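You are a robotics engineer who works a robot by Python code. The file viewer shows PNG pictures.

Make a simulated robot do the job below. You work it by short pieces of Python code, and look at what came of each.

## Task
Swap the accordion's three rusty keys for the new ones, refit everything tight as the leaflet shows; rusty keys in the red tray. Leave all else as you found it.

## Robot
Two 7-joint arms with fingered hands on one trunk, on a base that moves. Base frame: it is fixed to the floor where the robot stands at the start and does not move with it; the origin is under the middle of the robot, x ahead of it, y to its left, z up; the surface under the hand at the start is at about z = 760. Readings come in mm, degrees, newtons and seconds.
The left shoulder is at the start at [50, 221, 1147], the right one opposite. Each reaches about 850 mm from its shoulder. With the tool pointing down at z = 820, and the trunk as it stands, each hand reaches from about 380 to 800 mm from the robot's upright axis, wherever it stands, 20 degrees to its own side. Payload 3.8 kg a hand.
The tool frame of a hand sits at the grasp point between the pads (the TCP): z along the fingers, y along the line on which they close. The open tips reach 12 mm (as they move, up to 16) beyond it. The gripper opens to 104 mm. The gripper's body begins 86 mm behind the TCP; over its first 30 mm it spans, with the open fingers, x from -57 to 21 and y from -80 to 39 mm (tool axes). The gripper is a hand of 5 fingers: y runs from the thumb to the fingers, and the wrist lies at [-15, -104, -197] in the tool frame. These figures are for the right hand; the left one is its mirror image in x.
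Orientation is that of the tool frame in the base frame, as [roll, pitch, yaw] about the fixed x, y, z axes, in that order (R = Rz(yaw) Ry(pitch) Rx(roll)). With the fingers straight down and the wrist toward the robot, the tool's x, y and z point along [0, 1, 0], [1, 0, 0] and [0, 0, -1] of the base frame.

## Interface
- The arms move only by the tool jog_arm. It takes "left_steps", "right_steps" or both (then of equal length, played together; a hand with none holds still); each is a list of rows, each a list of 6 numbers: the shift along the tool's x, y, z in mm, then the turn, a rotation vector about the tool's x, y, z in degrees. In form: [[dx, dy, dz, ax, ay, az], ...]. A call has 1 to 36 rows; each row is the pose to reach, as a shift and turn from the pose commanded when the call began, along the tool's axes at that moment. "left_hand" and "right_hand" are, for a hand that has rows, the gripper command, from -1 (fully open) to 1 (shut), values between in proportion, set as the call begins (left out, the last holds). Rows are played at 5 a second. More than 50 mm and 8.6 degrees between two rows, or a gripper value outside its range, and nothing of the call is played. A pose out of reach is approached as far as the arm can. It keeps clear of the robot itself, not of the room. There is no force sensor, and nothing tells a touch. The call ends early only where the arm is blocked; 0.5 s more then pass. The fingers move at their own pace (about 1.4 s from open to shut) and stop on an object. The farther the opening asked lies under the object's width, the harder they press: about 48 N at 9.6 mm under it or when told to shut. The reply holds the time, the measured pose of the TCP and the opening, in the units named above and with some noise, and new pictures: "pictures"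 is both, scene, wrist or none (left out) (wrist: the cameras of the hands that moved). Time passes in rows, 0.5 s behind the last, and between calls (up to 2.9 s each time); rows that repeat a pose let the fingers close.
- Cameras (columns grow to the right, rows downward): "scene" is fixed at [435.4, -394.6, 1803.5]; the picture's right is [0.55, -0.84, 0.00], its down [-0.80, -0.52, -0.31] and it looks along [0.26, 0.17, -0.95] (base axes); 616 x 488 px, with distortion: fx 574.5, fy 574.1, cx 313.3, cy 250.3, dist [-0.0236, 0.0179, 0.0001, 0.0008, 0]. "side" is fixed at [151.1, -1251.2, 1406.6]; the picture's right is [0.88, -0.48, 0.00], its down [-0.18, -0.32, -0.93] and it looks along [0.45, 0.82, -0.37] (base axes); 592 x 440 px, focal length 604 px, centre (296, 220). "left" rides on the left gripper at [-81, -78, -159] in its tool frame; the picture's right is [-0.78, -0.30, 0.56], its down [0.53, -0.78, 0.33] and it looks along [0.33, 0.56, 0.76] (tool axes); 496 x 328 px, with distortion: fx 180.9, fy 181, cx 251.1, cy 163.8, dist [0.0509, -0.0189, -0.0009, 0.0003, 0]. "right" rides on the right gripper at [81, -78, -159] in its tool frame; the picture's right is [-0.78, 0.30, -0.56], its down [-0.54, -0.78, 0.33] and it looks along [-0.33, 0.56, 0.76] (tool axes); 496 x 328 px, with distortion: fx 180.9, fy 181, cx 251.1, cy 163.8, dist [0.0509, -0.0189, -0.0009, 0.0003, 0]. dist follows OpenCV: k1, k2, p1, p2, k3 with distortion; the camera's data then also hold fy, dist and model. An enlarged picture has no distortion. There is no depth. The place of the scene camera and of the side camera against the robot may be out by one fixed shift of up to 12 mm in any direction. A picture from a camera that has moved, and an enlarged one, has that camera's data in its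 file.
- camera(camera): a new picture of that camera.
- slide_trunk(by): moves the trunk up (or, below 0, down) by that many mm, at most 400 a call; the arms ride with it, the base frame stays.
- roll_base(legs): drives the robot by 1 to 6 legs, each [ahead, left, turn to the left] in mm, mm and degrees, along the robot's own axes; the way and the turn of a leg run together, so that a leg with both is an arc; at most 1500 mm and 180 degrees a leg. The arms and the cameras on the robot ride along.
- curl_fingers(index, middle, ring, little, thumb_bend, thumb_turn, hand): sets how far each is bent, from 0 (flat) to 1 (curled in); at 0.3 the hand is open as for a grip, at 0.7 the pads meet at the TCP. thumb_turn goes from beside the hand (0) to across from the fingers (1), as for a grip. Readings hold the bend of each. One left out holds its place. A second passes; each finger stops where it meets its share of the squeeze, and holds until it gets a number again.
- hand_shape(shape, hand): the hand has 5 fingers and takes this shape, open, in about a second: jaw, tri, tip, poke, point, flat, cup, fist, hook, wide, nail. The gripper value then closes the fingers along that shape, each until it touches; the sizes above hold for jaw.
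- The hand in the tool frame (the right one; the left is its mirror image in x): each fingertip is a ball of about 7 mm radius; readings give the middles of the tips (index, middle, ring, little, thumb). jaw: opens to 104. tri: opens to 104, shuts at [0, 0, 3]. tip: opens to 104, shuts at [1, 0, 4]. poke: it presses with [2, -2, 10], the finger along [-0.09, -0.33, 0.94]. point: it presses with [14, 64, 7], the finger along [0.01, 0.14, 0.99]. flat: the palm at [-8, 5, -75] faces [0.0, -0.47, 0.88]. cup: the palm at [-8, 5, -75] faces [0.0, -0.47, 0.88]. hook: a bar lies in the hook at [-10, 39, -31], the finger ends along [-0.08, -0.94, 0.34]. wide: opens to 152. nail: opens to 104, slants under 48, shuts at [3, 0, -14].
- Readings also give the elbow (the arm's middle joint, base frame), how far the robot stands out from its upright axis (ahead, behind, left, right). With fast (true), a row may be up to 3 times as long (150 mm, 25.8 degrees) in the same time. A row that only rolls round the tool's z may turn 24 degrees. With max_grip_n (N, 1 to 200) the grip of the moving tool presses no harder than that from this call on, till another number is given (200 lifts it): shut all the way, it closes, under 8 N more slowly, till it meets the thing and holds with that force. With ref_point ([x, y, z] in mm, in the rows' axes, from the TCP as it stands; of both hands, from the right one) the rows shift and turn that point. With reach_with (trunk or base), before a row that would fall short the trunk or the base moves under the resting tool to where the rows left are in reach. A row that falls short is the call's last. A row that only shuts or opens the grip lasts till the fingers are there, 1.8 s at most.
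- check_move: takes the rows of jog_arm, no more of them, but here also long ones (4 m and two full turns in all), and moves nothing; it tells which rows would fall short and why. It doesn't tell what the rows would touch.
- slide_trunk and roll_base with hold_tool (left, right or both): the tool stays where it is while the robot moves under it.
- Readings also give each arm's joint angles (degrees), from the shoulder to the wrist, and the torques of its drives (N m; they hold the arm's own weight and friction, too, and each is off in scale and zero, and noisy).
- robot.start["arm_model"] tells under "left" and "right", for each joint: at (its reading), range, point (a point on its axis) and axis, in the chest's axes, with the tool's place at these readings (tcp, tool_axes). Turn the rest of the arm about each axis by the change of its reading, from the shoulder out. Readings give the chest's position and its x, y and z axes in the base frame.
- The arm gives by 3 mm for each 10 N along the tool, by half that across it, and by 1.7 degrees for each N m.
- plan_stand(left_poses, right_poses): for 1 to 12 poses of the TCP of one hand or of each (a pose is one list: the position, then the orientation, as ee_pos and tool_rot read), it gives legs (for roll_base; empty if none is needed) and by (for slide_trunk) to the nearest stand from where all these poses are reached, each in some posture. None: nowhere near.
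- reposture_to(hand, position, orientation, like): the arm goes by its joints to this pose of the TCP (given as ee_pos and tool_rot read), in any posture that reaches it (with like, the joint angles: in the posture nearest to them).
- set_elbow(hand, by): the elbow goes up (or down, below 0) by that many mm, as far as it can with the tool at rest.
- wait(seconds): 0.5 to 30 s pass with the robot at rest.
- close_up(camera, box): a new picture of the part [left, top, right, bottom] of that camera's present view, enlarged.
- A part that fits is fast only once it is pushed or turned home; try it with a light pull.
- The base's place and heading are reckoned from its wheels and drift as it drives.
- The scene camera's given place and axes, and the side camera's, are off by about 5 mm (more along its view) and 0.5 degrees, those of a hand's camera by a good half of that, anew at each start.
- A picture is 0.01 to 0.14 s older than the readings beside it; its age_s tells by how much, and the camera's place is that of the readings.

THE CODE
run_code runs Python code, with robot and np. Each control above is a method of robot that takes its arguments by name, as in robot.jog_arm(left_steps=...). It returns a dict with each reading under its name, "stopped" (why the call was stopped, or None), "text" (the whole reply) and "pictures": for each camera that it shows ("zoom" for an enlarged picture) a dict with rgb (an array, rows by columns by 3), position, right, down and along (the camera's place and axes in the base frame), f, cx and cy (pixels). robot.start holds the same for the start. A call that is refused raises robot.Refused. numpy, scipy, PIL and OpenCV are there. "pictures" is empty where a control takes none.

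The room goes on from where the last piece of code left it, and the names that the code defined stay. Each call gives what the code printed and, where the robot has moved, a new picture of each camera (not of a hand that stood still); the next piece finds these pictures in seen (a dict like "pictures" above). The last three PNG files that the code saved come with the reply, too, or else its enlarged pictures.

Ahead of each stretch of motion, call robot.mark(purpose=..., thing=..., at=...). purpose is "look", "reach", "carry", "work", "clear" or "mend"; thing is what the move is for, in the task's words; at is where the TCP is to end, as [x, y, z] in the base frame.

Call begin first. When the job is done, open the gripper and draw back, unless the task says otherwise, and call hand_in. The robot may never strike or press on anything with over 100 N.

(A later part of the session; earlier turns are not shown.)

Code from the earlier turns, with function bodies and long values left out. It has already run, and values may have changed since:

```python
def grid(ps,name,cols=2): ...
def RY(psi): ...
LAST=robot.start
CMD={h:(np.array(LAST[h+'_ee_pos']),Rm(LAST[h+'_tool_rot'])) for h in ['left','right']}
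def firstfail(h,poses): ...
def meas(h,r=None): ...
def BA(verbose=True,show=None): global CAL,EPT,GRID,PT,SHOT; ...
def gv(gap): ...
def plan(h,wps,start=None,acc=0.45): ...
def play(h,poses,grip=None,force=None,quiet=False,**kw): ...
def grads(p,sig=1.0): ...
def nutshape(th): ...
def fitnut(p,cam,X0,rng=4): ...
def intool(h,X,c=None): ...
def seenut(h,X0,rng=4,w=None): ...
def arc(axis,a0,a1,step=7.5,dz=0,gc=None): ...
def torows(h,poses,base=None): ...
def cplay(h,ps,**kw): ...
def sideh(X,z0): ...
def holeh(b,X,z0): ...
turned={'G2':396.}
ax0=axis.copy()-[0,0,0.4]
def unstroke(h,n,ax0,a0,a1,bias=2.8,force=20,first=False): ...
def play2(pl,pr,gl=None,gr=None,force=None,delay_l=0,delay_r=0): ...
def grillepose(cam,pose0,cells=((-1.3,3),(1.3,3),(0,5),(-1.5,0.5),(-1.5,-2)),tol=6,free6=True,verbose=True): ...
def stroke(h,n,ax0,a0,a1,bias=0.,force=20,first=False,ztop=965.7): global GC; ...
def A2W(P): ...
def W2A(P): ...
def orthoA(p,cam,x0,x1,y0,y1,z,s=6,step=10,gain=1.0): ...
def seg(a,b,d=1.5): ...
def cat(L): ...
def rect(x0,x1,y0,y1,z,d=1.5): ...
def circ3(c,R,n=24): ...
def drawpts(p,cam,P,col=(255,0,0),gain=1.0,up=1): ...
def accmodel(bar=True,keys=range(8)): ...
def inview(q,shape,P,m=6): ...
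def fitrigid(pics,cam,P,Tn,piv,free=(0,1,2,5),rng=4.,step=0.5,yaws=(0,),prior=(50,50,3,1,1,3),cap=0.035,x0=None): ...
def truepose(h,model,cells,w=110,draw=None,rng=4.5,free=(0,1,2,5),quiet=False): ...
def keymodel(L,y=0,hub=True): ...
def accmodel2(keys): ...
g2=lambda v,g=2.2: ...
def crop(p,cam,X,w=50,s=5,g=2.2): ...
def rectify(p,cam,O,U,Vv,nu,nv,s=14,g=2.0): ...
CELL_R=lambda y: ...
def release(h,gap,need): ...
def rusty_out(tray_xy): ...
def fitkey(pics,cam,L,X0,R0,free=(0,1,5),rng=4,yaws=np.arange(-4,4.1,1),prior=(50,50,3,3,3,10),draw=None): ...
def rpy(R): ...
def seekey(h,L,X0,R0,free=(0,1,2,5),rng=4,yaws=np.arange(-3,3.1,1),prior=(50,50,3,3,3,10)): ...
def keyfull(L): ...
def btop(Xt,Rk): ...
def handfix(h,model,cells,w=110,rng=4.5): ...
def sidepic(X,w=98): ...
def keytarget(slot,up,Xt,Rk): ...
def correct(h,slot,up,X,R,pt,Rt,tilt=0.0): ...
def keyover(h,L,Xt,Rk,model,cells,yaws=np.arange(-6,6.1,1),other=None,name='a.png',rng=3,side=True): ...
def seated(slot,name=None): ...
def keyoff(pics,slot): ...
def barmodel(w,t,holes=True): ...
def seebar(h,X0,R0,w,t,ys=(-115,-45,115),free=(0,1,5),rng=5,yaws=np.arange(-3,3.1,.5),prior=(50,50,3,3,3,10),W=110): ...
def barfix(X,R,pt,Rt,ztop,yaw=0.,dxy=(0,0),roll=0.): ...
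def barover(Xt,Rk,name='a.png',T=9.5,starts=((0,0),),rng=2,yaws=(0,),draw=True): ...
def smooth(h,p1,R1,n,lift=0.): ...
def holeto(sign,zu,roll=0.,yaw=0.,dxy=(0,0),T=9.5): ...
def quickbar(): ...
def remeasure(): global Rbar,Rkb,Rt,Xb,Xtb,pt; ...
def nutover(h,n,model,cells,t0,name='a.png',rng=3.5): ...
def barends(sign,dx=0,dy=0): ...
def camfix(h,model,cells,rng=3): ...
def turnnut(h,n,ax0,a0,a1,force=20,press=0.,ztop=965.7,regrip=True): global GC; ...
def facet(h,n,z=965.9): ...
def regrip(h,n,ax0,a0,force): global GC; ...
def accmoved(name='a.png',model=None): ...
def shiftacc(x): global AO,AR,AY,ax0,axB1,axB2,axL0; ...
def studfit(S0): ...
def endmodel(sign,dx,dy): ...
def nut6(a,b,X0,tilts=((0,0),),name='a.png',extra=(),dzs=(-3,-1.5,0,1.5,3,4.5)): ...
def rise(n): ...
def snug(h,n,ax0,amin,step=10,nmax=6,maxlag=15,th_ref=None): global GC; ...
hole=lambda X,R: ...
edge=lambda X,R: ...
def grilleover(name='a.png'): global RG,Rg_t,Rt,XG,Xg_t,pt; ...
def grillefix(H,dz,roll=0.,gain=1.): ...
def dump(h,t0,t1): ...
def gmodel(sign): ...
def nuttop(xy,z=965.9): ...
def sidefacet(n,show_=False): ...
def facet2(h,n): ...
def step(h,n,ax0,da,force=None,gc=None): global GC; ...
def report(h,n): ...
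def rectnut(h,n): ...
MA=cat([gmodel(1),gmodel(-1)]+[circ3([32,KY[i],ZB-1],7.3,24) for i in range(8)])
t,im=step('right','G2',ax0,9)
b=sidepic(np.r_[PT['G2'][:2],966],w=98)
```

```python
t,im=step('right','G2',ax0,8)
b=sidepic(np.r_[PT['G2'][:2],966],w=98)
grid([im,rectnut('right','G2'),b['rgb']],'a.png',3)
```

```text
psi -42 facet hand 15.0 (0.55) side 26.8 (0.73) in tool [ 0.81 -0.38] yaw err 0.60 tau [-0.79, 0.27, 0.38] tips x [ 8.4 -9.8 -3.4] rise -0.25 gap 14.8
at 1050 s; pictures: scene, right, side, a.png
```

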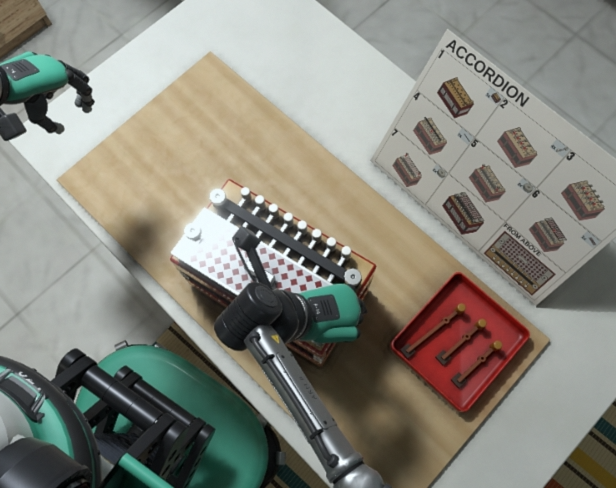

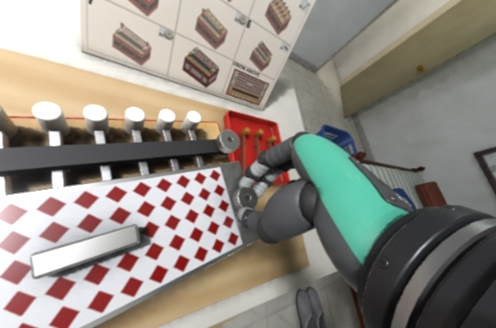

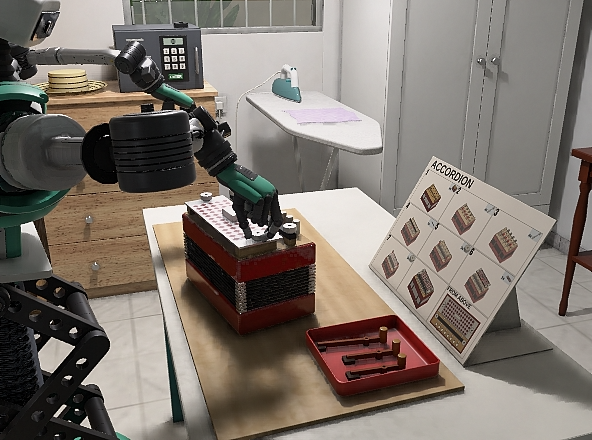

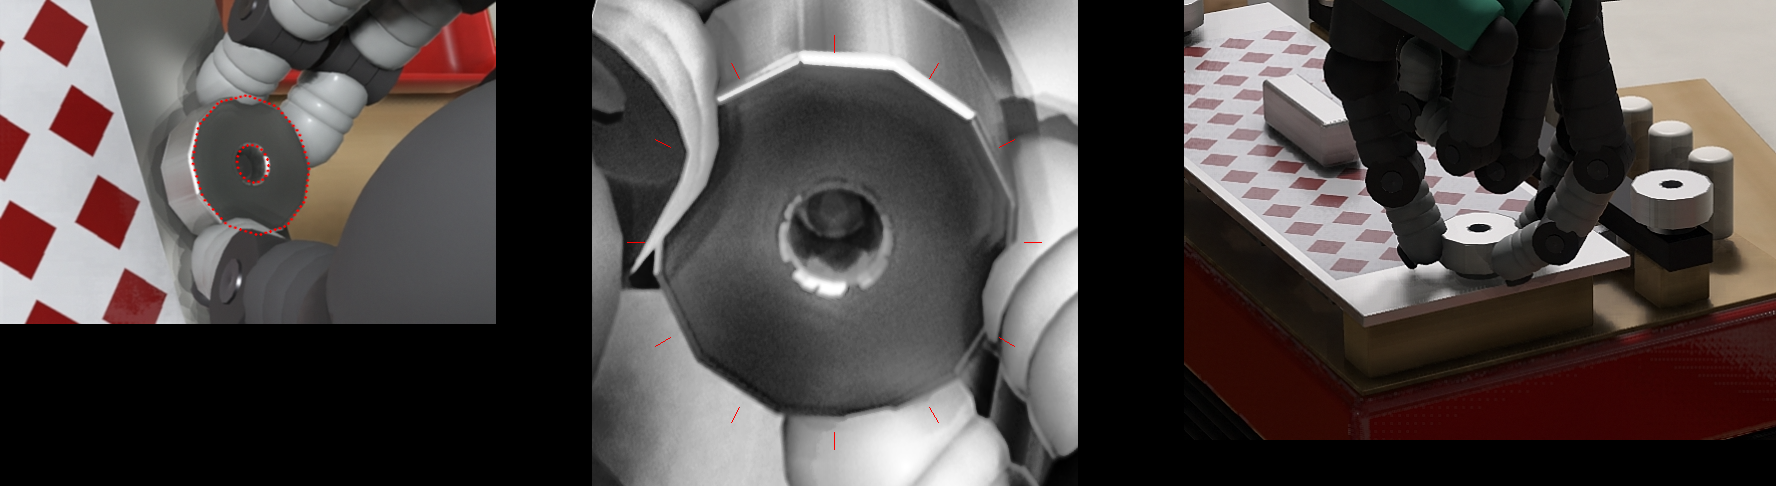

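```python
r0=rectnut('right','G2')
t,im=step('right','G2',ax0,8)
b=sidepic(np.r_[PT['G2'][:2],966],w=98)
grid([im,r0,rectnut('right','G2'),b['rgb']],'a.png',2)
```

```text
psi -50 facet hand 11.9 (0.52) side 26.1 (0.70) in tool [1.7  0.13] yaw err 0.80 tau [-1.18, 0.55, 0.51] tips x [ 9.4 -9.8 -2.4] rise -0.24 gap 14.7
at 1051 s; pictures: scene, right, side, a.png
```

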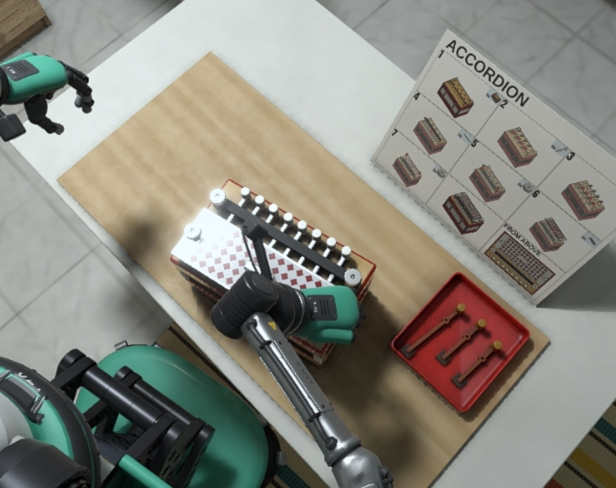

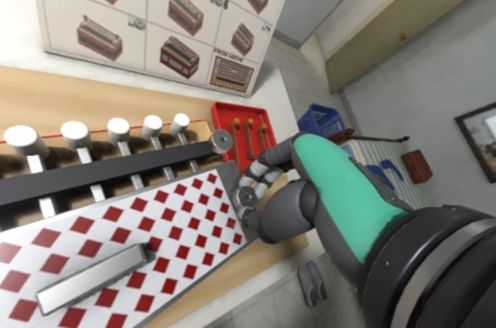

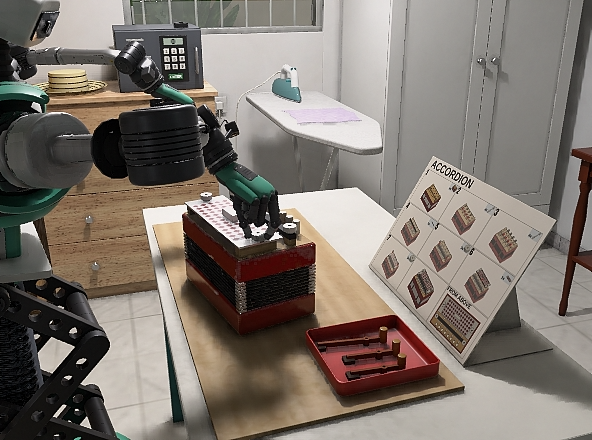

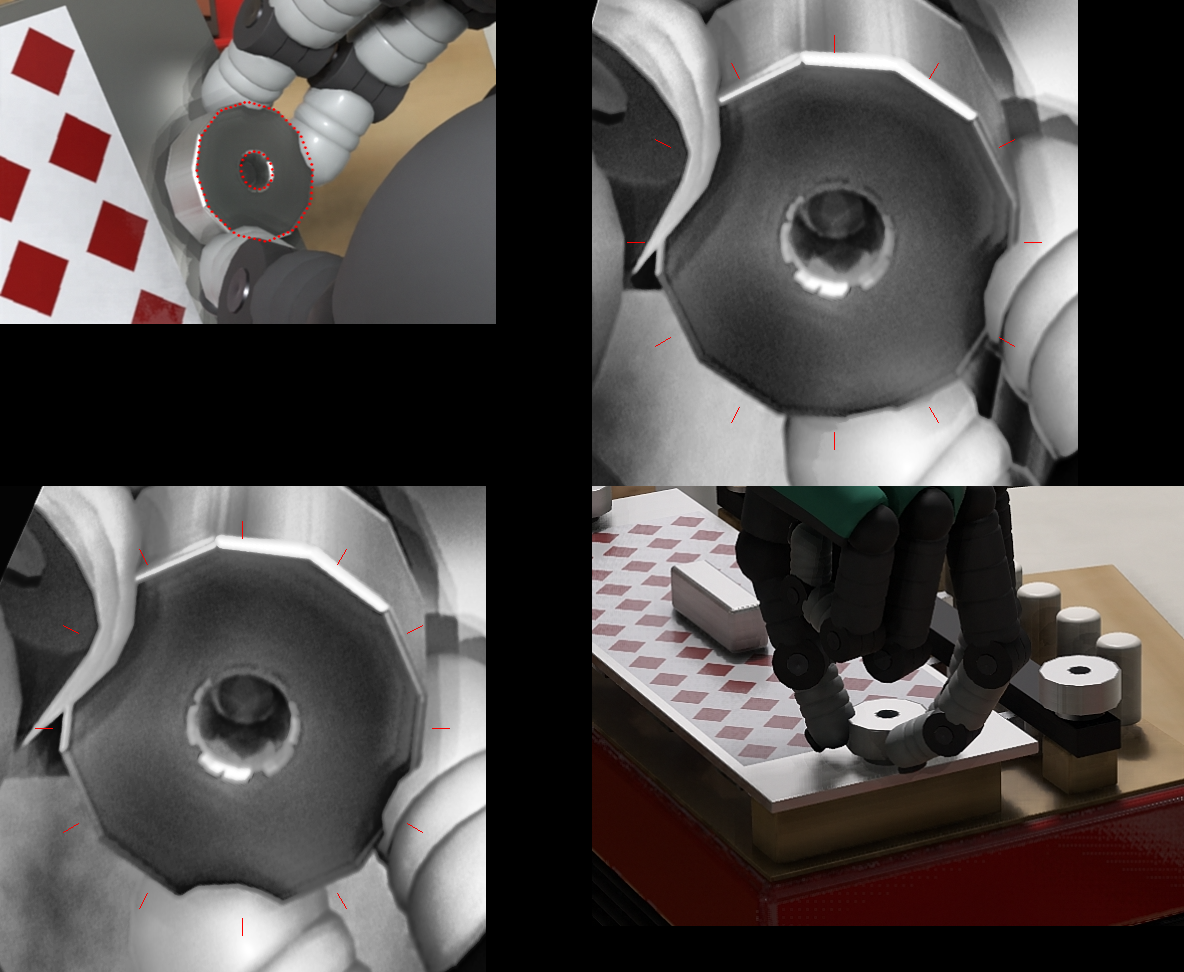

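```python
r0=rectnut('right','G2')
t,im=step('right','G2',ax0,6)
b=sidepic(np.r_[PT['G2'][:2],966],w=98)
grid([im,r0,rectnut('right','G2'),b['rgb']],'a.png',2)
```

```text
psi -56 facet hand 8.8 (0.42) side 12.9 (0.72) in tool [0.01 0.42] yaw err 0.40 tau [-1.07, 0.28, 0.37] tips x [10.2 -9.8  6.9] rise -0.24 gap 14.0
at 1052 s; pictures: scene, right, side, a.png
```

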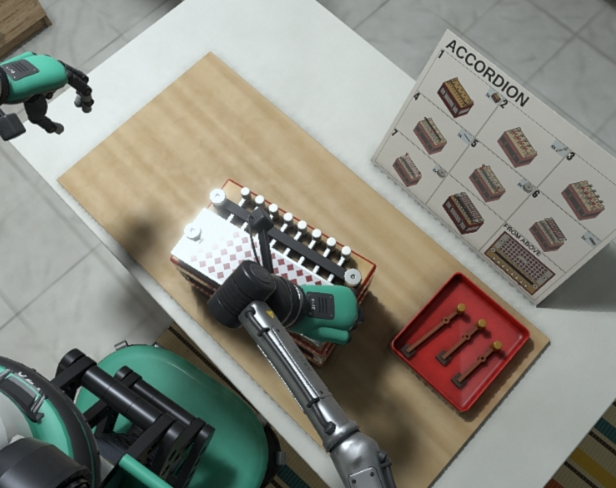

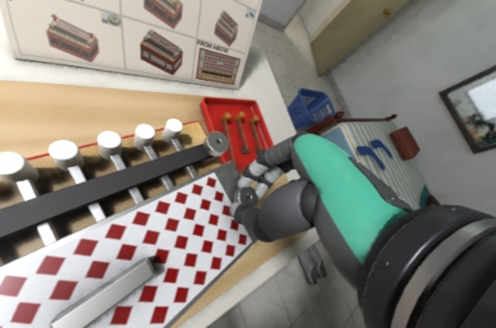

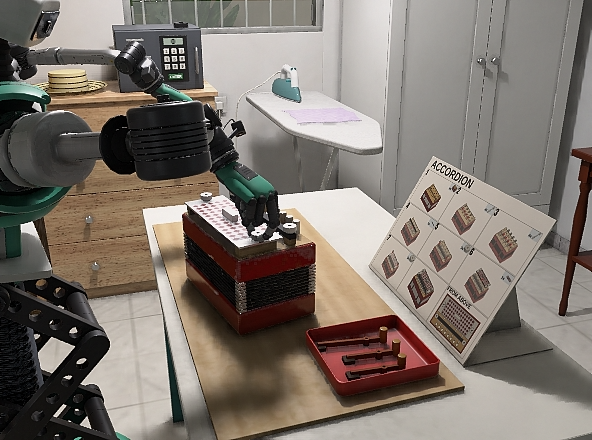

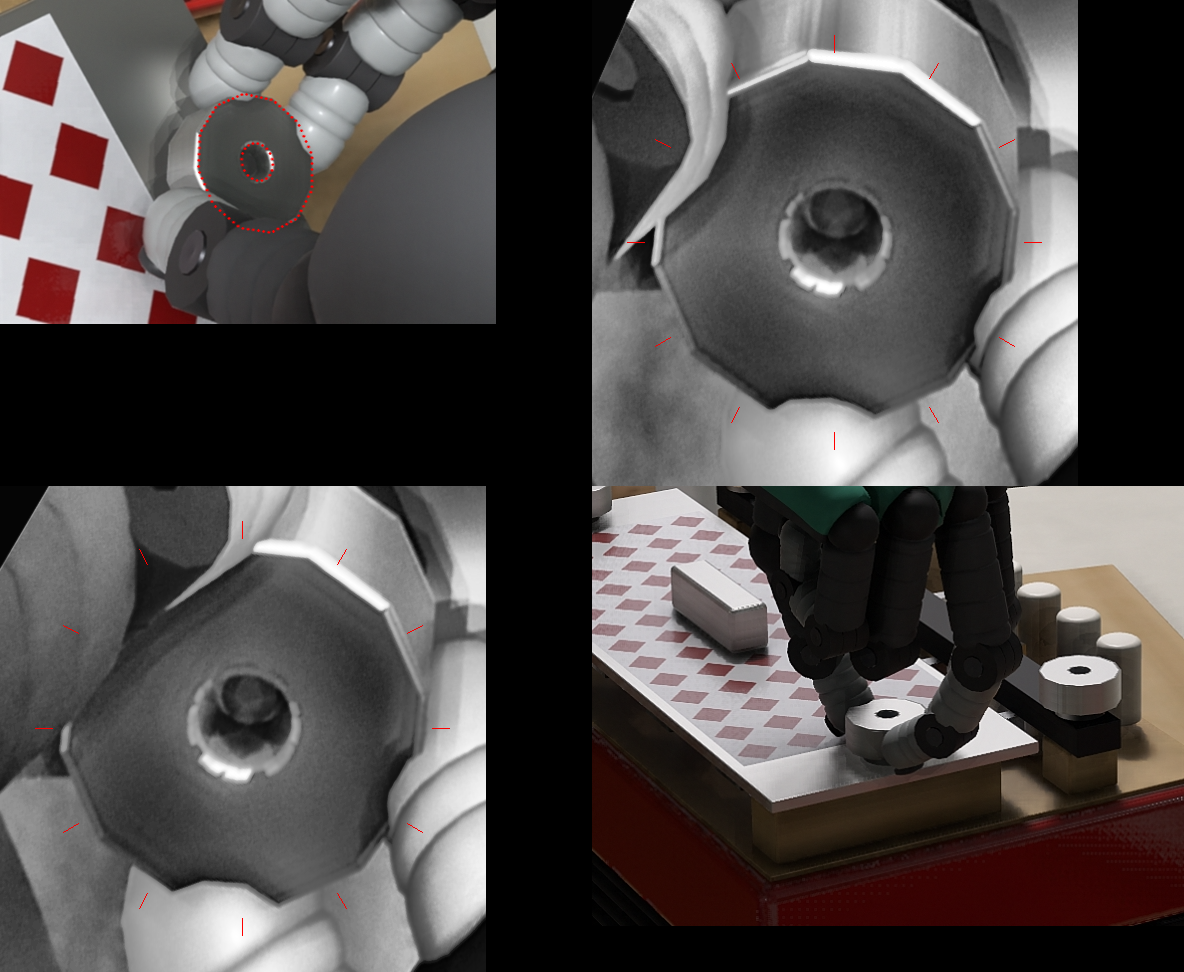

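```python
robot.mark(purpose='clear',thing='grille nut',at=[600.,-450.,1040.])
release('right',36,46)
print(np.array(LAST['right_fingertips']))
X,th,t,im=seenut('right',np.r_[PT['G2'][:2],965.7])
b=sidepic(np.r_[PT['G2'][:2],966],w=98)
grid([im,b['rgb']],'a.png',2)
p,R=CMD['right']
ps=plan('right',[(p+[0,0,30],R,15),(np.array([590,-350,1030.]),RY(-40),35),(np.array([560,-440,1045.]),RY(0),42)])
print(len(ps),firstfail('right',ps))
```

```text
released: tips apart 51.3 t 1053.7
[[  7.9  25.4   4. ]
 [ -8.7  25.6   4.2]
 [-24.6  -8.  -57.9]
 [-35.7  -8.  -62. ]
 [  0.1 -25.9   2.9]]
nut [ 593.2  -323.91  965.7 ] facet 9.2 score 0.52 in tool [-0.49  0.52 -0.49]
11 (None, '')
at 1054 s; pictures: scene, right, side, a.png
```

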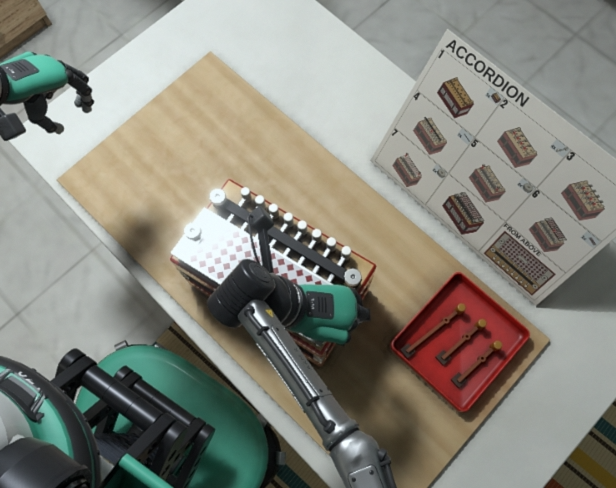

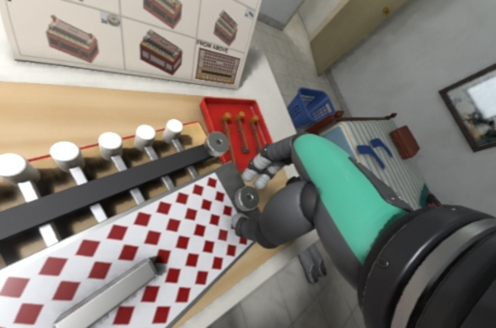

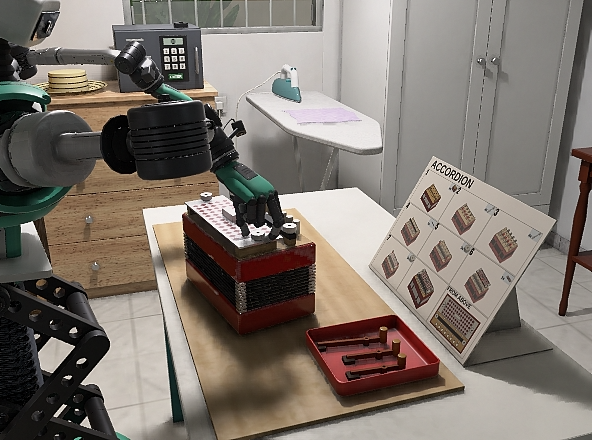

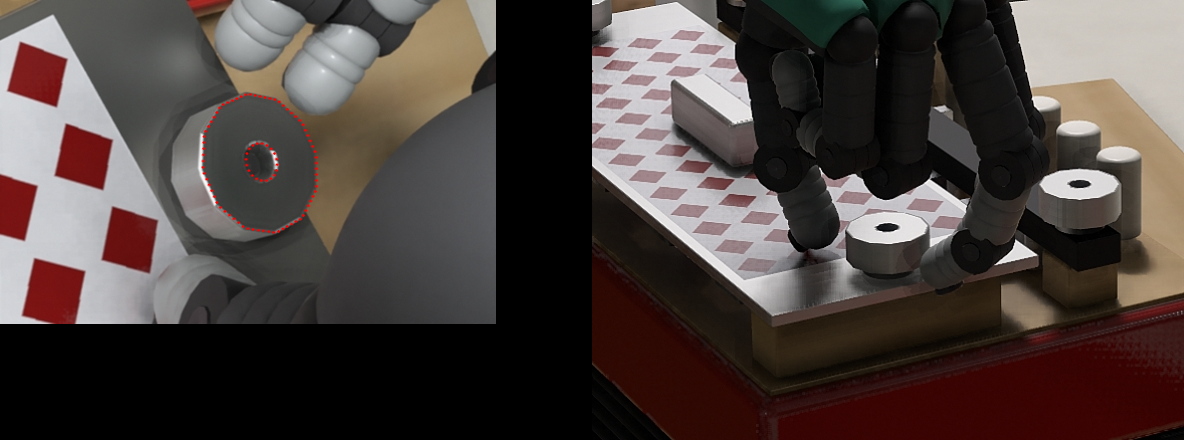

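```python
goal=np.array([540,-480,1050.])
robot.mark(purpose='clear',thing='accordion',at=list(map(float,goal)))
p,R=CMD['right']
ps=plan('right',[(p+[0,0,32],R,16),(np.array([585,-350,1030.]),RY(-46),35),(goal,RY(-15),42)])
print(len(ps),firstfail('right',ps))
play('right',ps,grip=gv(70))
for n in ['G1','G2','B1','B2']: 
    turned[n]=0; print(n,rise(n))
x=accmoved('b.png',MA)
```

```text
9 (None, '')
right pos [ 541.7 -479.8 1047.5] yaw -15.10 err [ 1.7  0.2 -2.5] [ 0.03  0.1  -0.1 ] gap 68.9 stopped None t 1056.1
G1 -0.08
G2 -0.08
B1 -0.01
B2 -0.05
accordion shift [-0.67 -1.03] yaw -0.21 score 0.64
at 1056 s; pictures: scene, right, side, b.png
```

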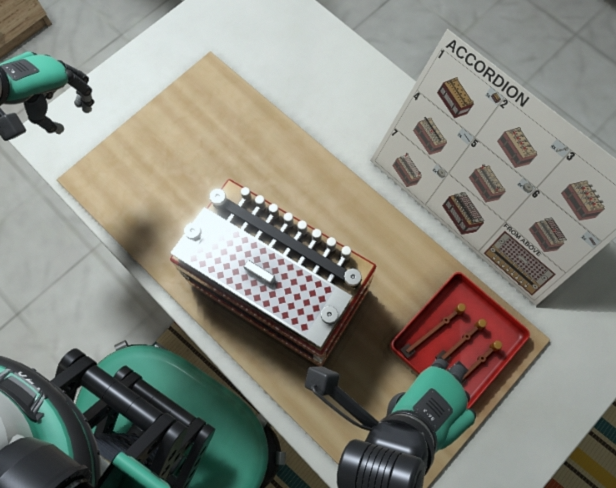

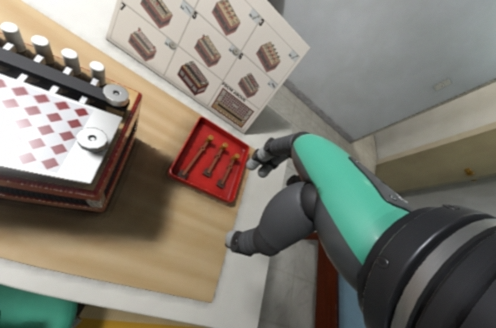

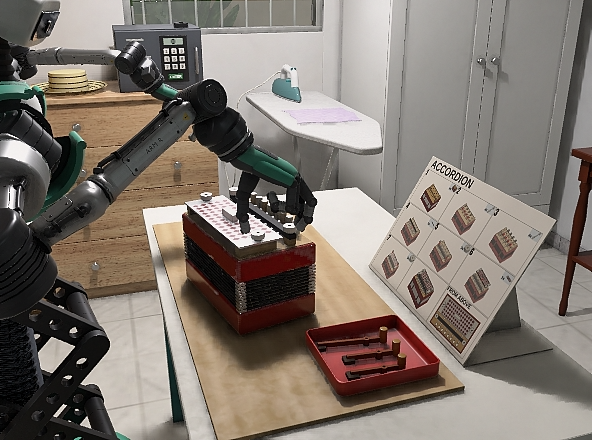

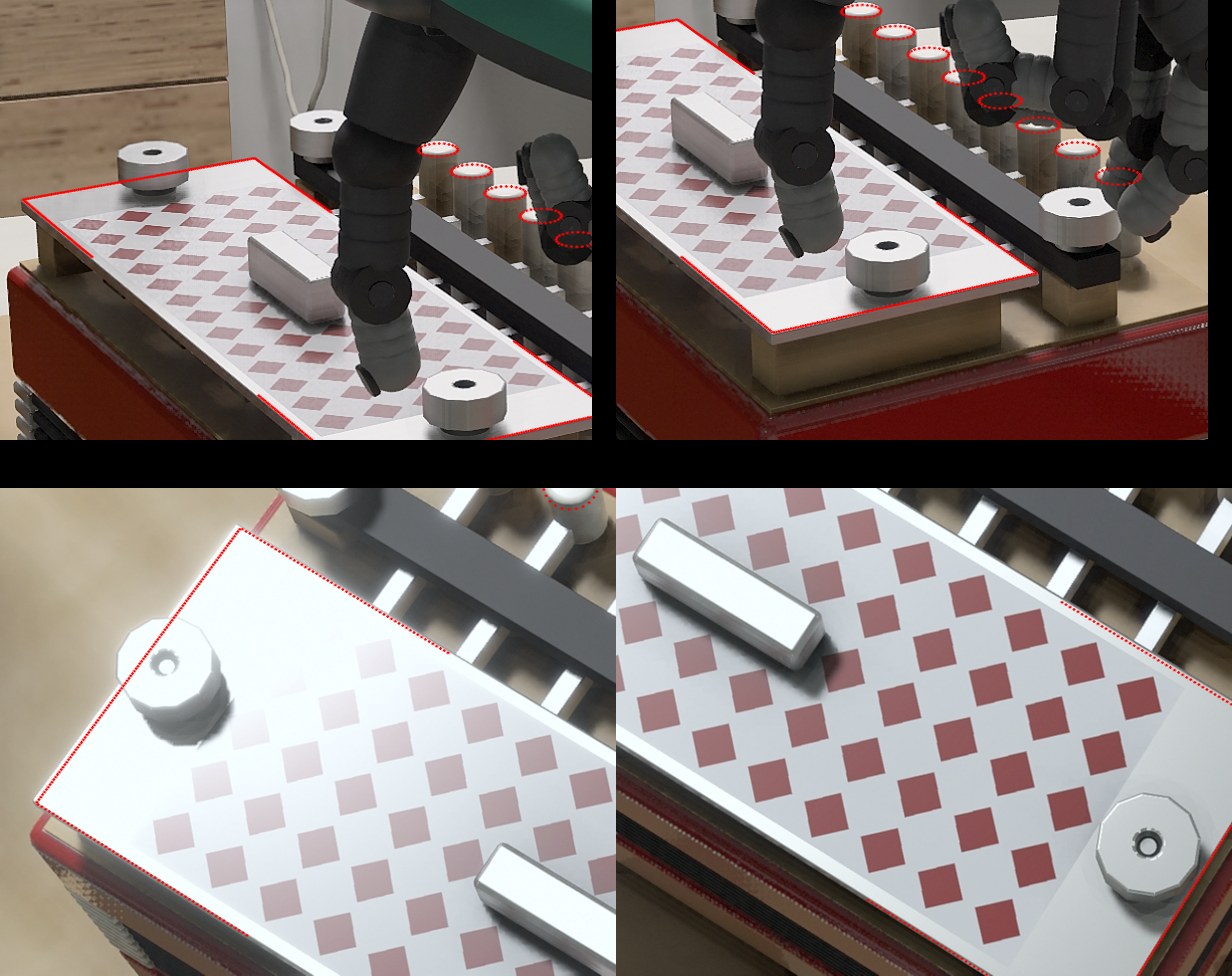

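```python
from PIL import Image
s0=robot.start['pictures']
c1=robot.camera(camera='scene')['pictures']['scene']['rgb'];c2=robot.camera(camera='side')['pictures']['side']['rgb']
grid([s0['scene']['rgb'],c1,s0['side']['rgb'],c2],'a.png',2)
def cu(cam,box):
    r=robot.close_up(camera=cam,box=box)['pictures'];return list(r.values())[0]['rgb']
grid([cu('scene',[160,170,390,370]),cu('scene',[200,170,370,300]),cu('side',[295,300,450,405]),cu('right',[160,110,280,210])],'b.png',2)
grid([cu('scene',[365,20,616,310]),cu('side',[365,150,560,370])],'c.png',2)
print(LAST['left_finger_gap'],LAST['right_finger_gap'],meas('left')[0],meas('right')[0])
```

```text
37.3 68.9 [ 623.3  170.7 1036.1] [ 541.7 -479.8 1047.5]
at 1056 s; pictures: a.png, b.png, c.png
```

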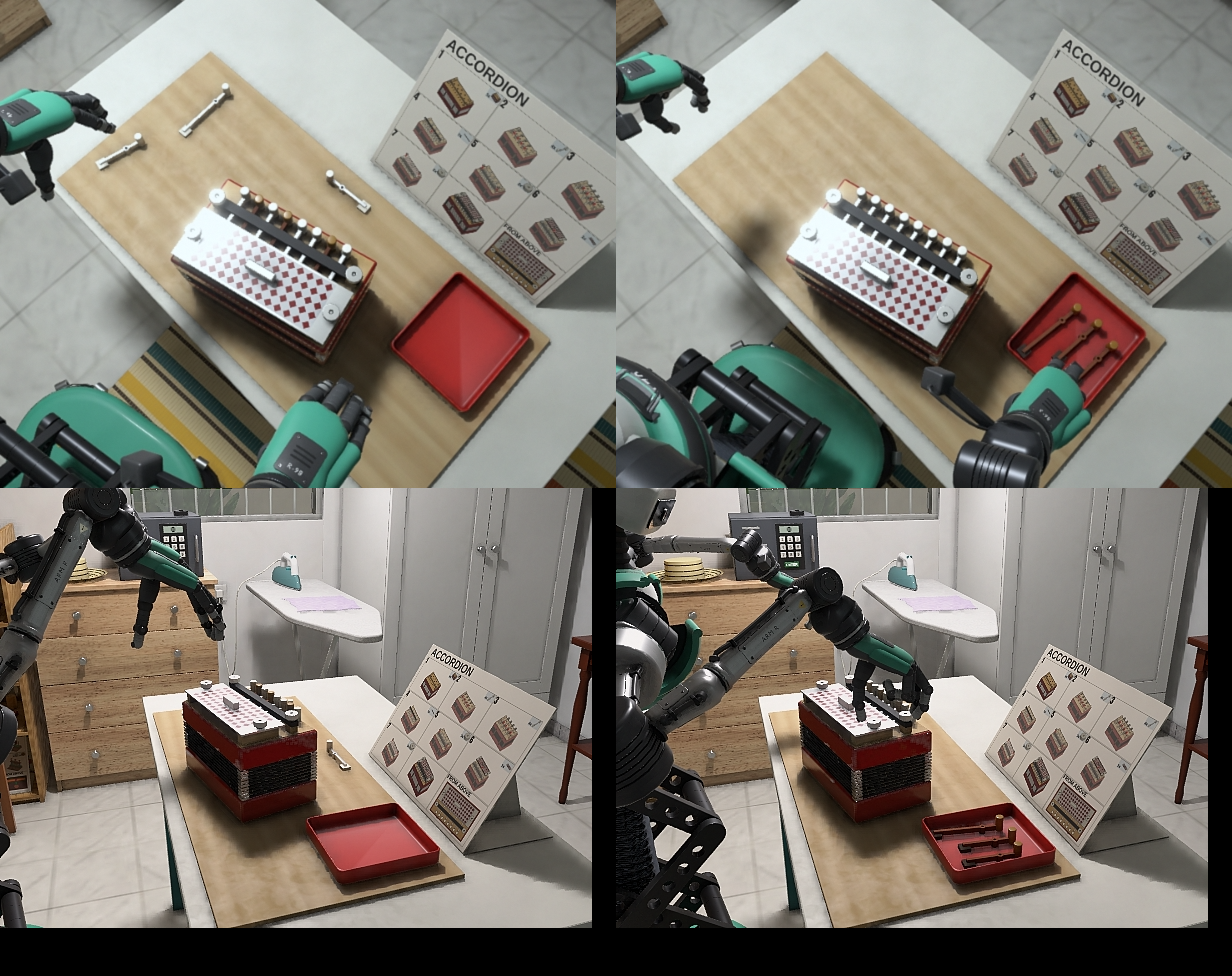

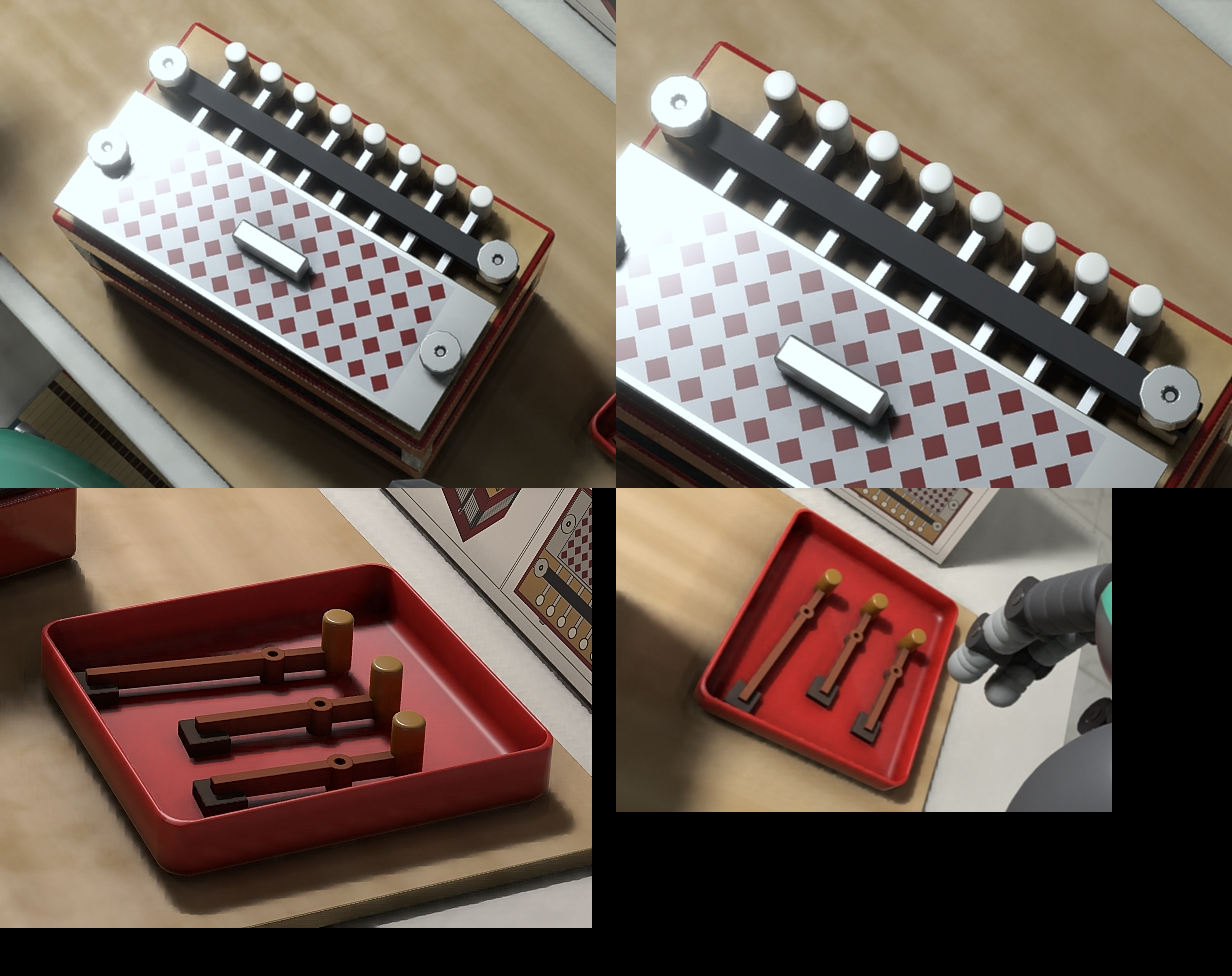

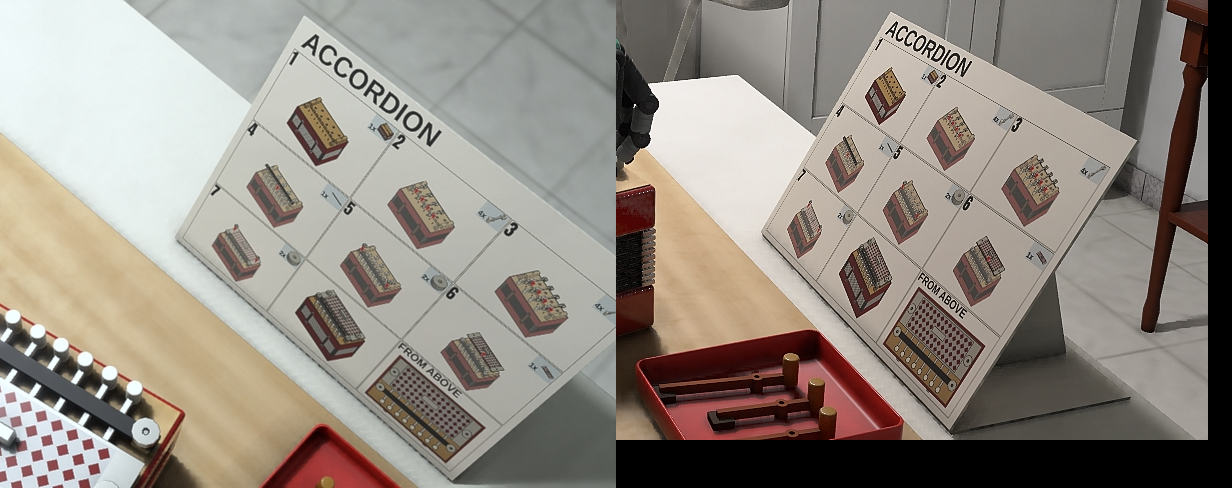

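Request:
hand_in()

```text
Handed in.
```

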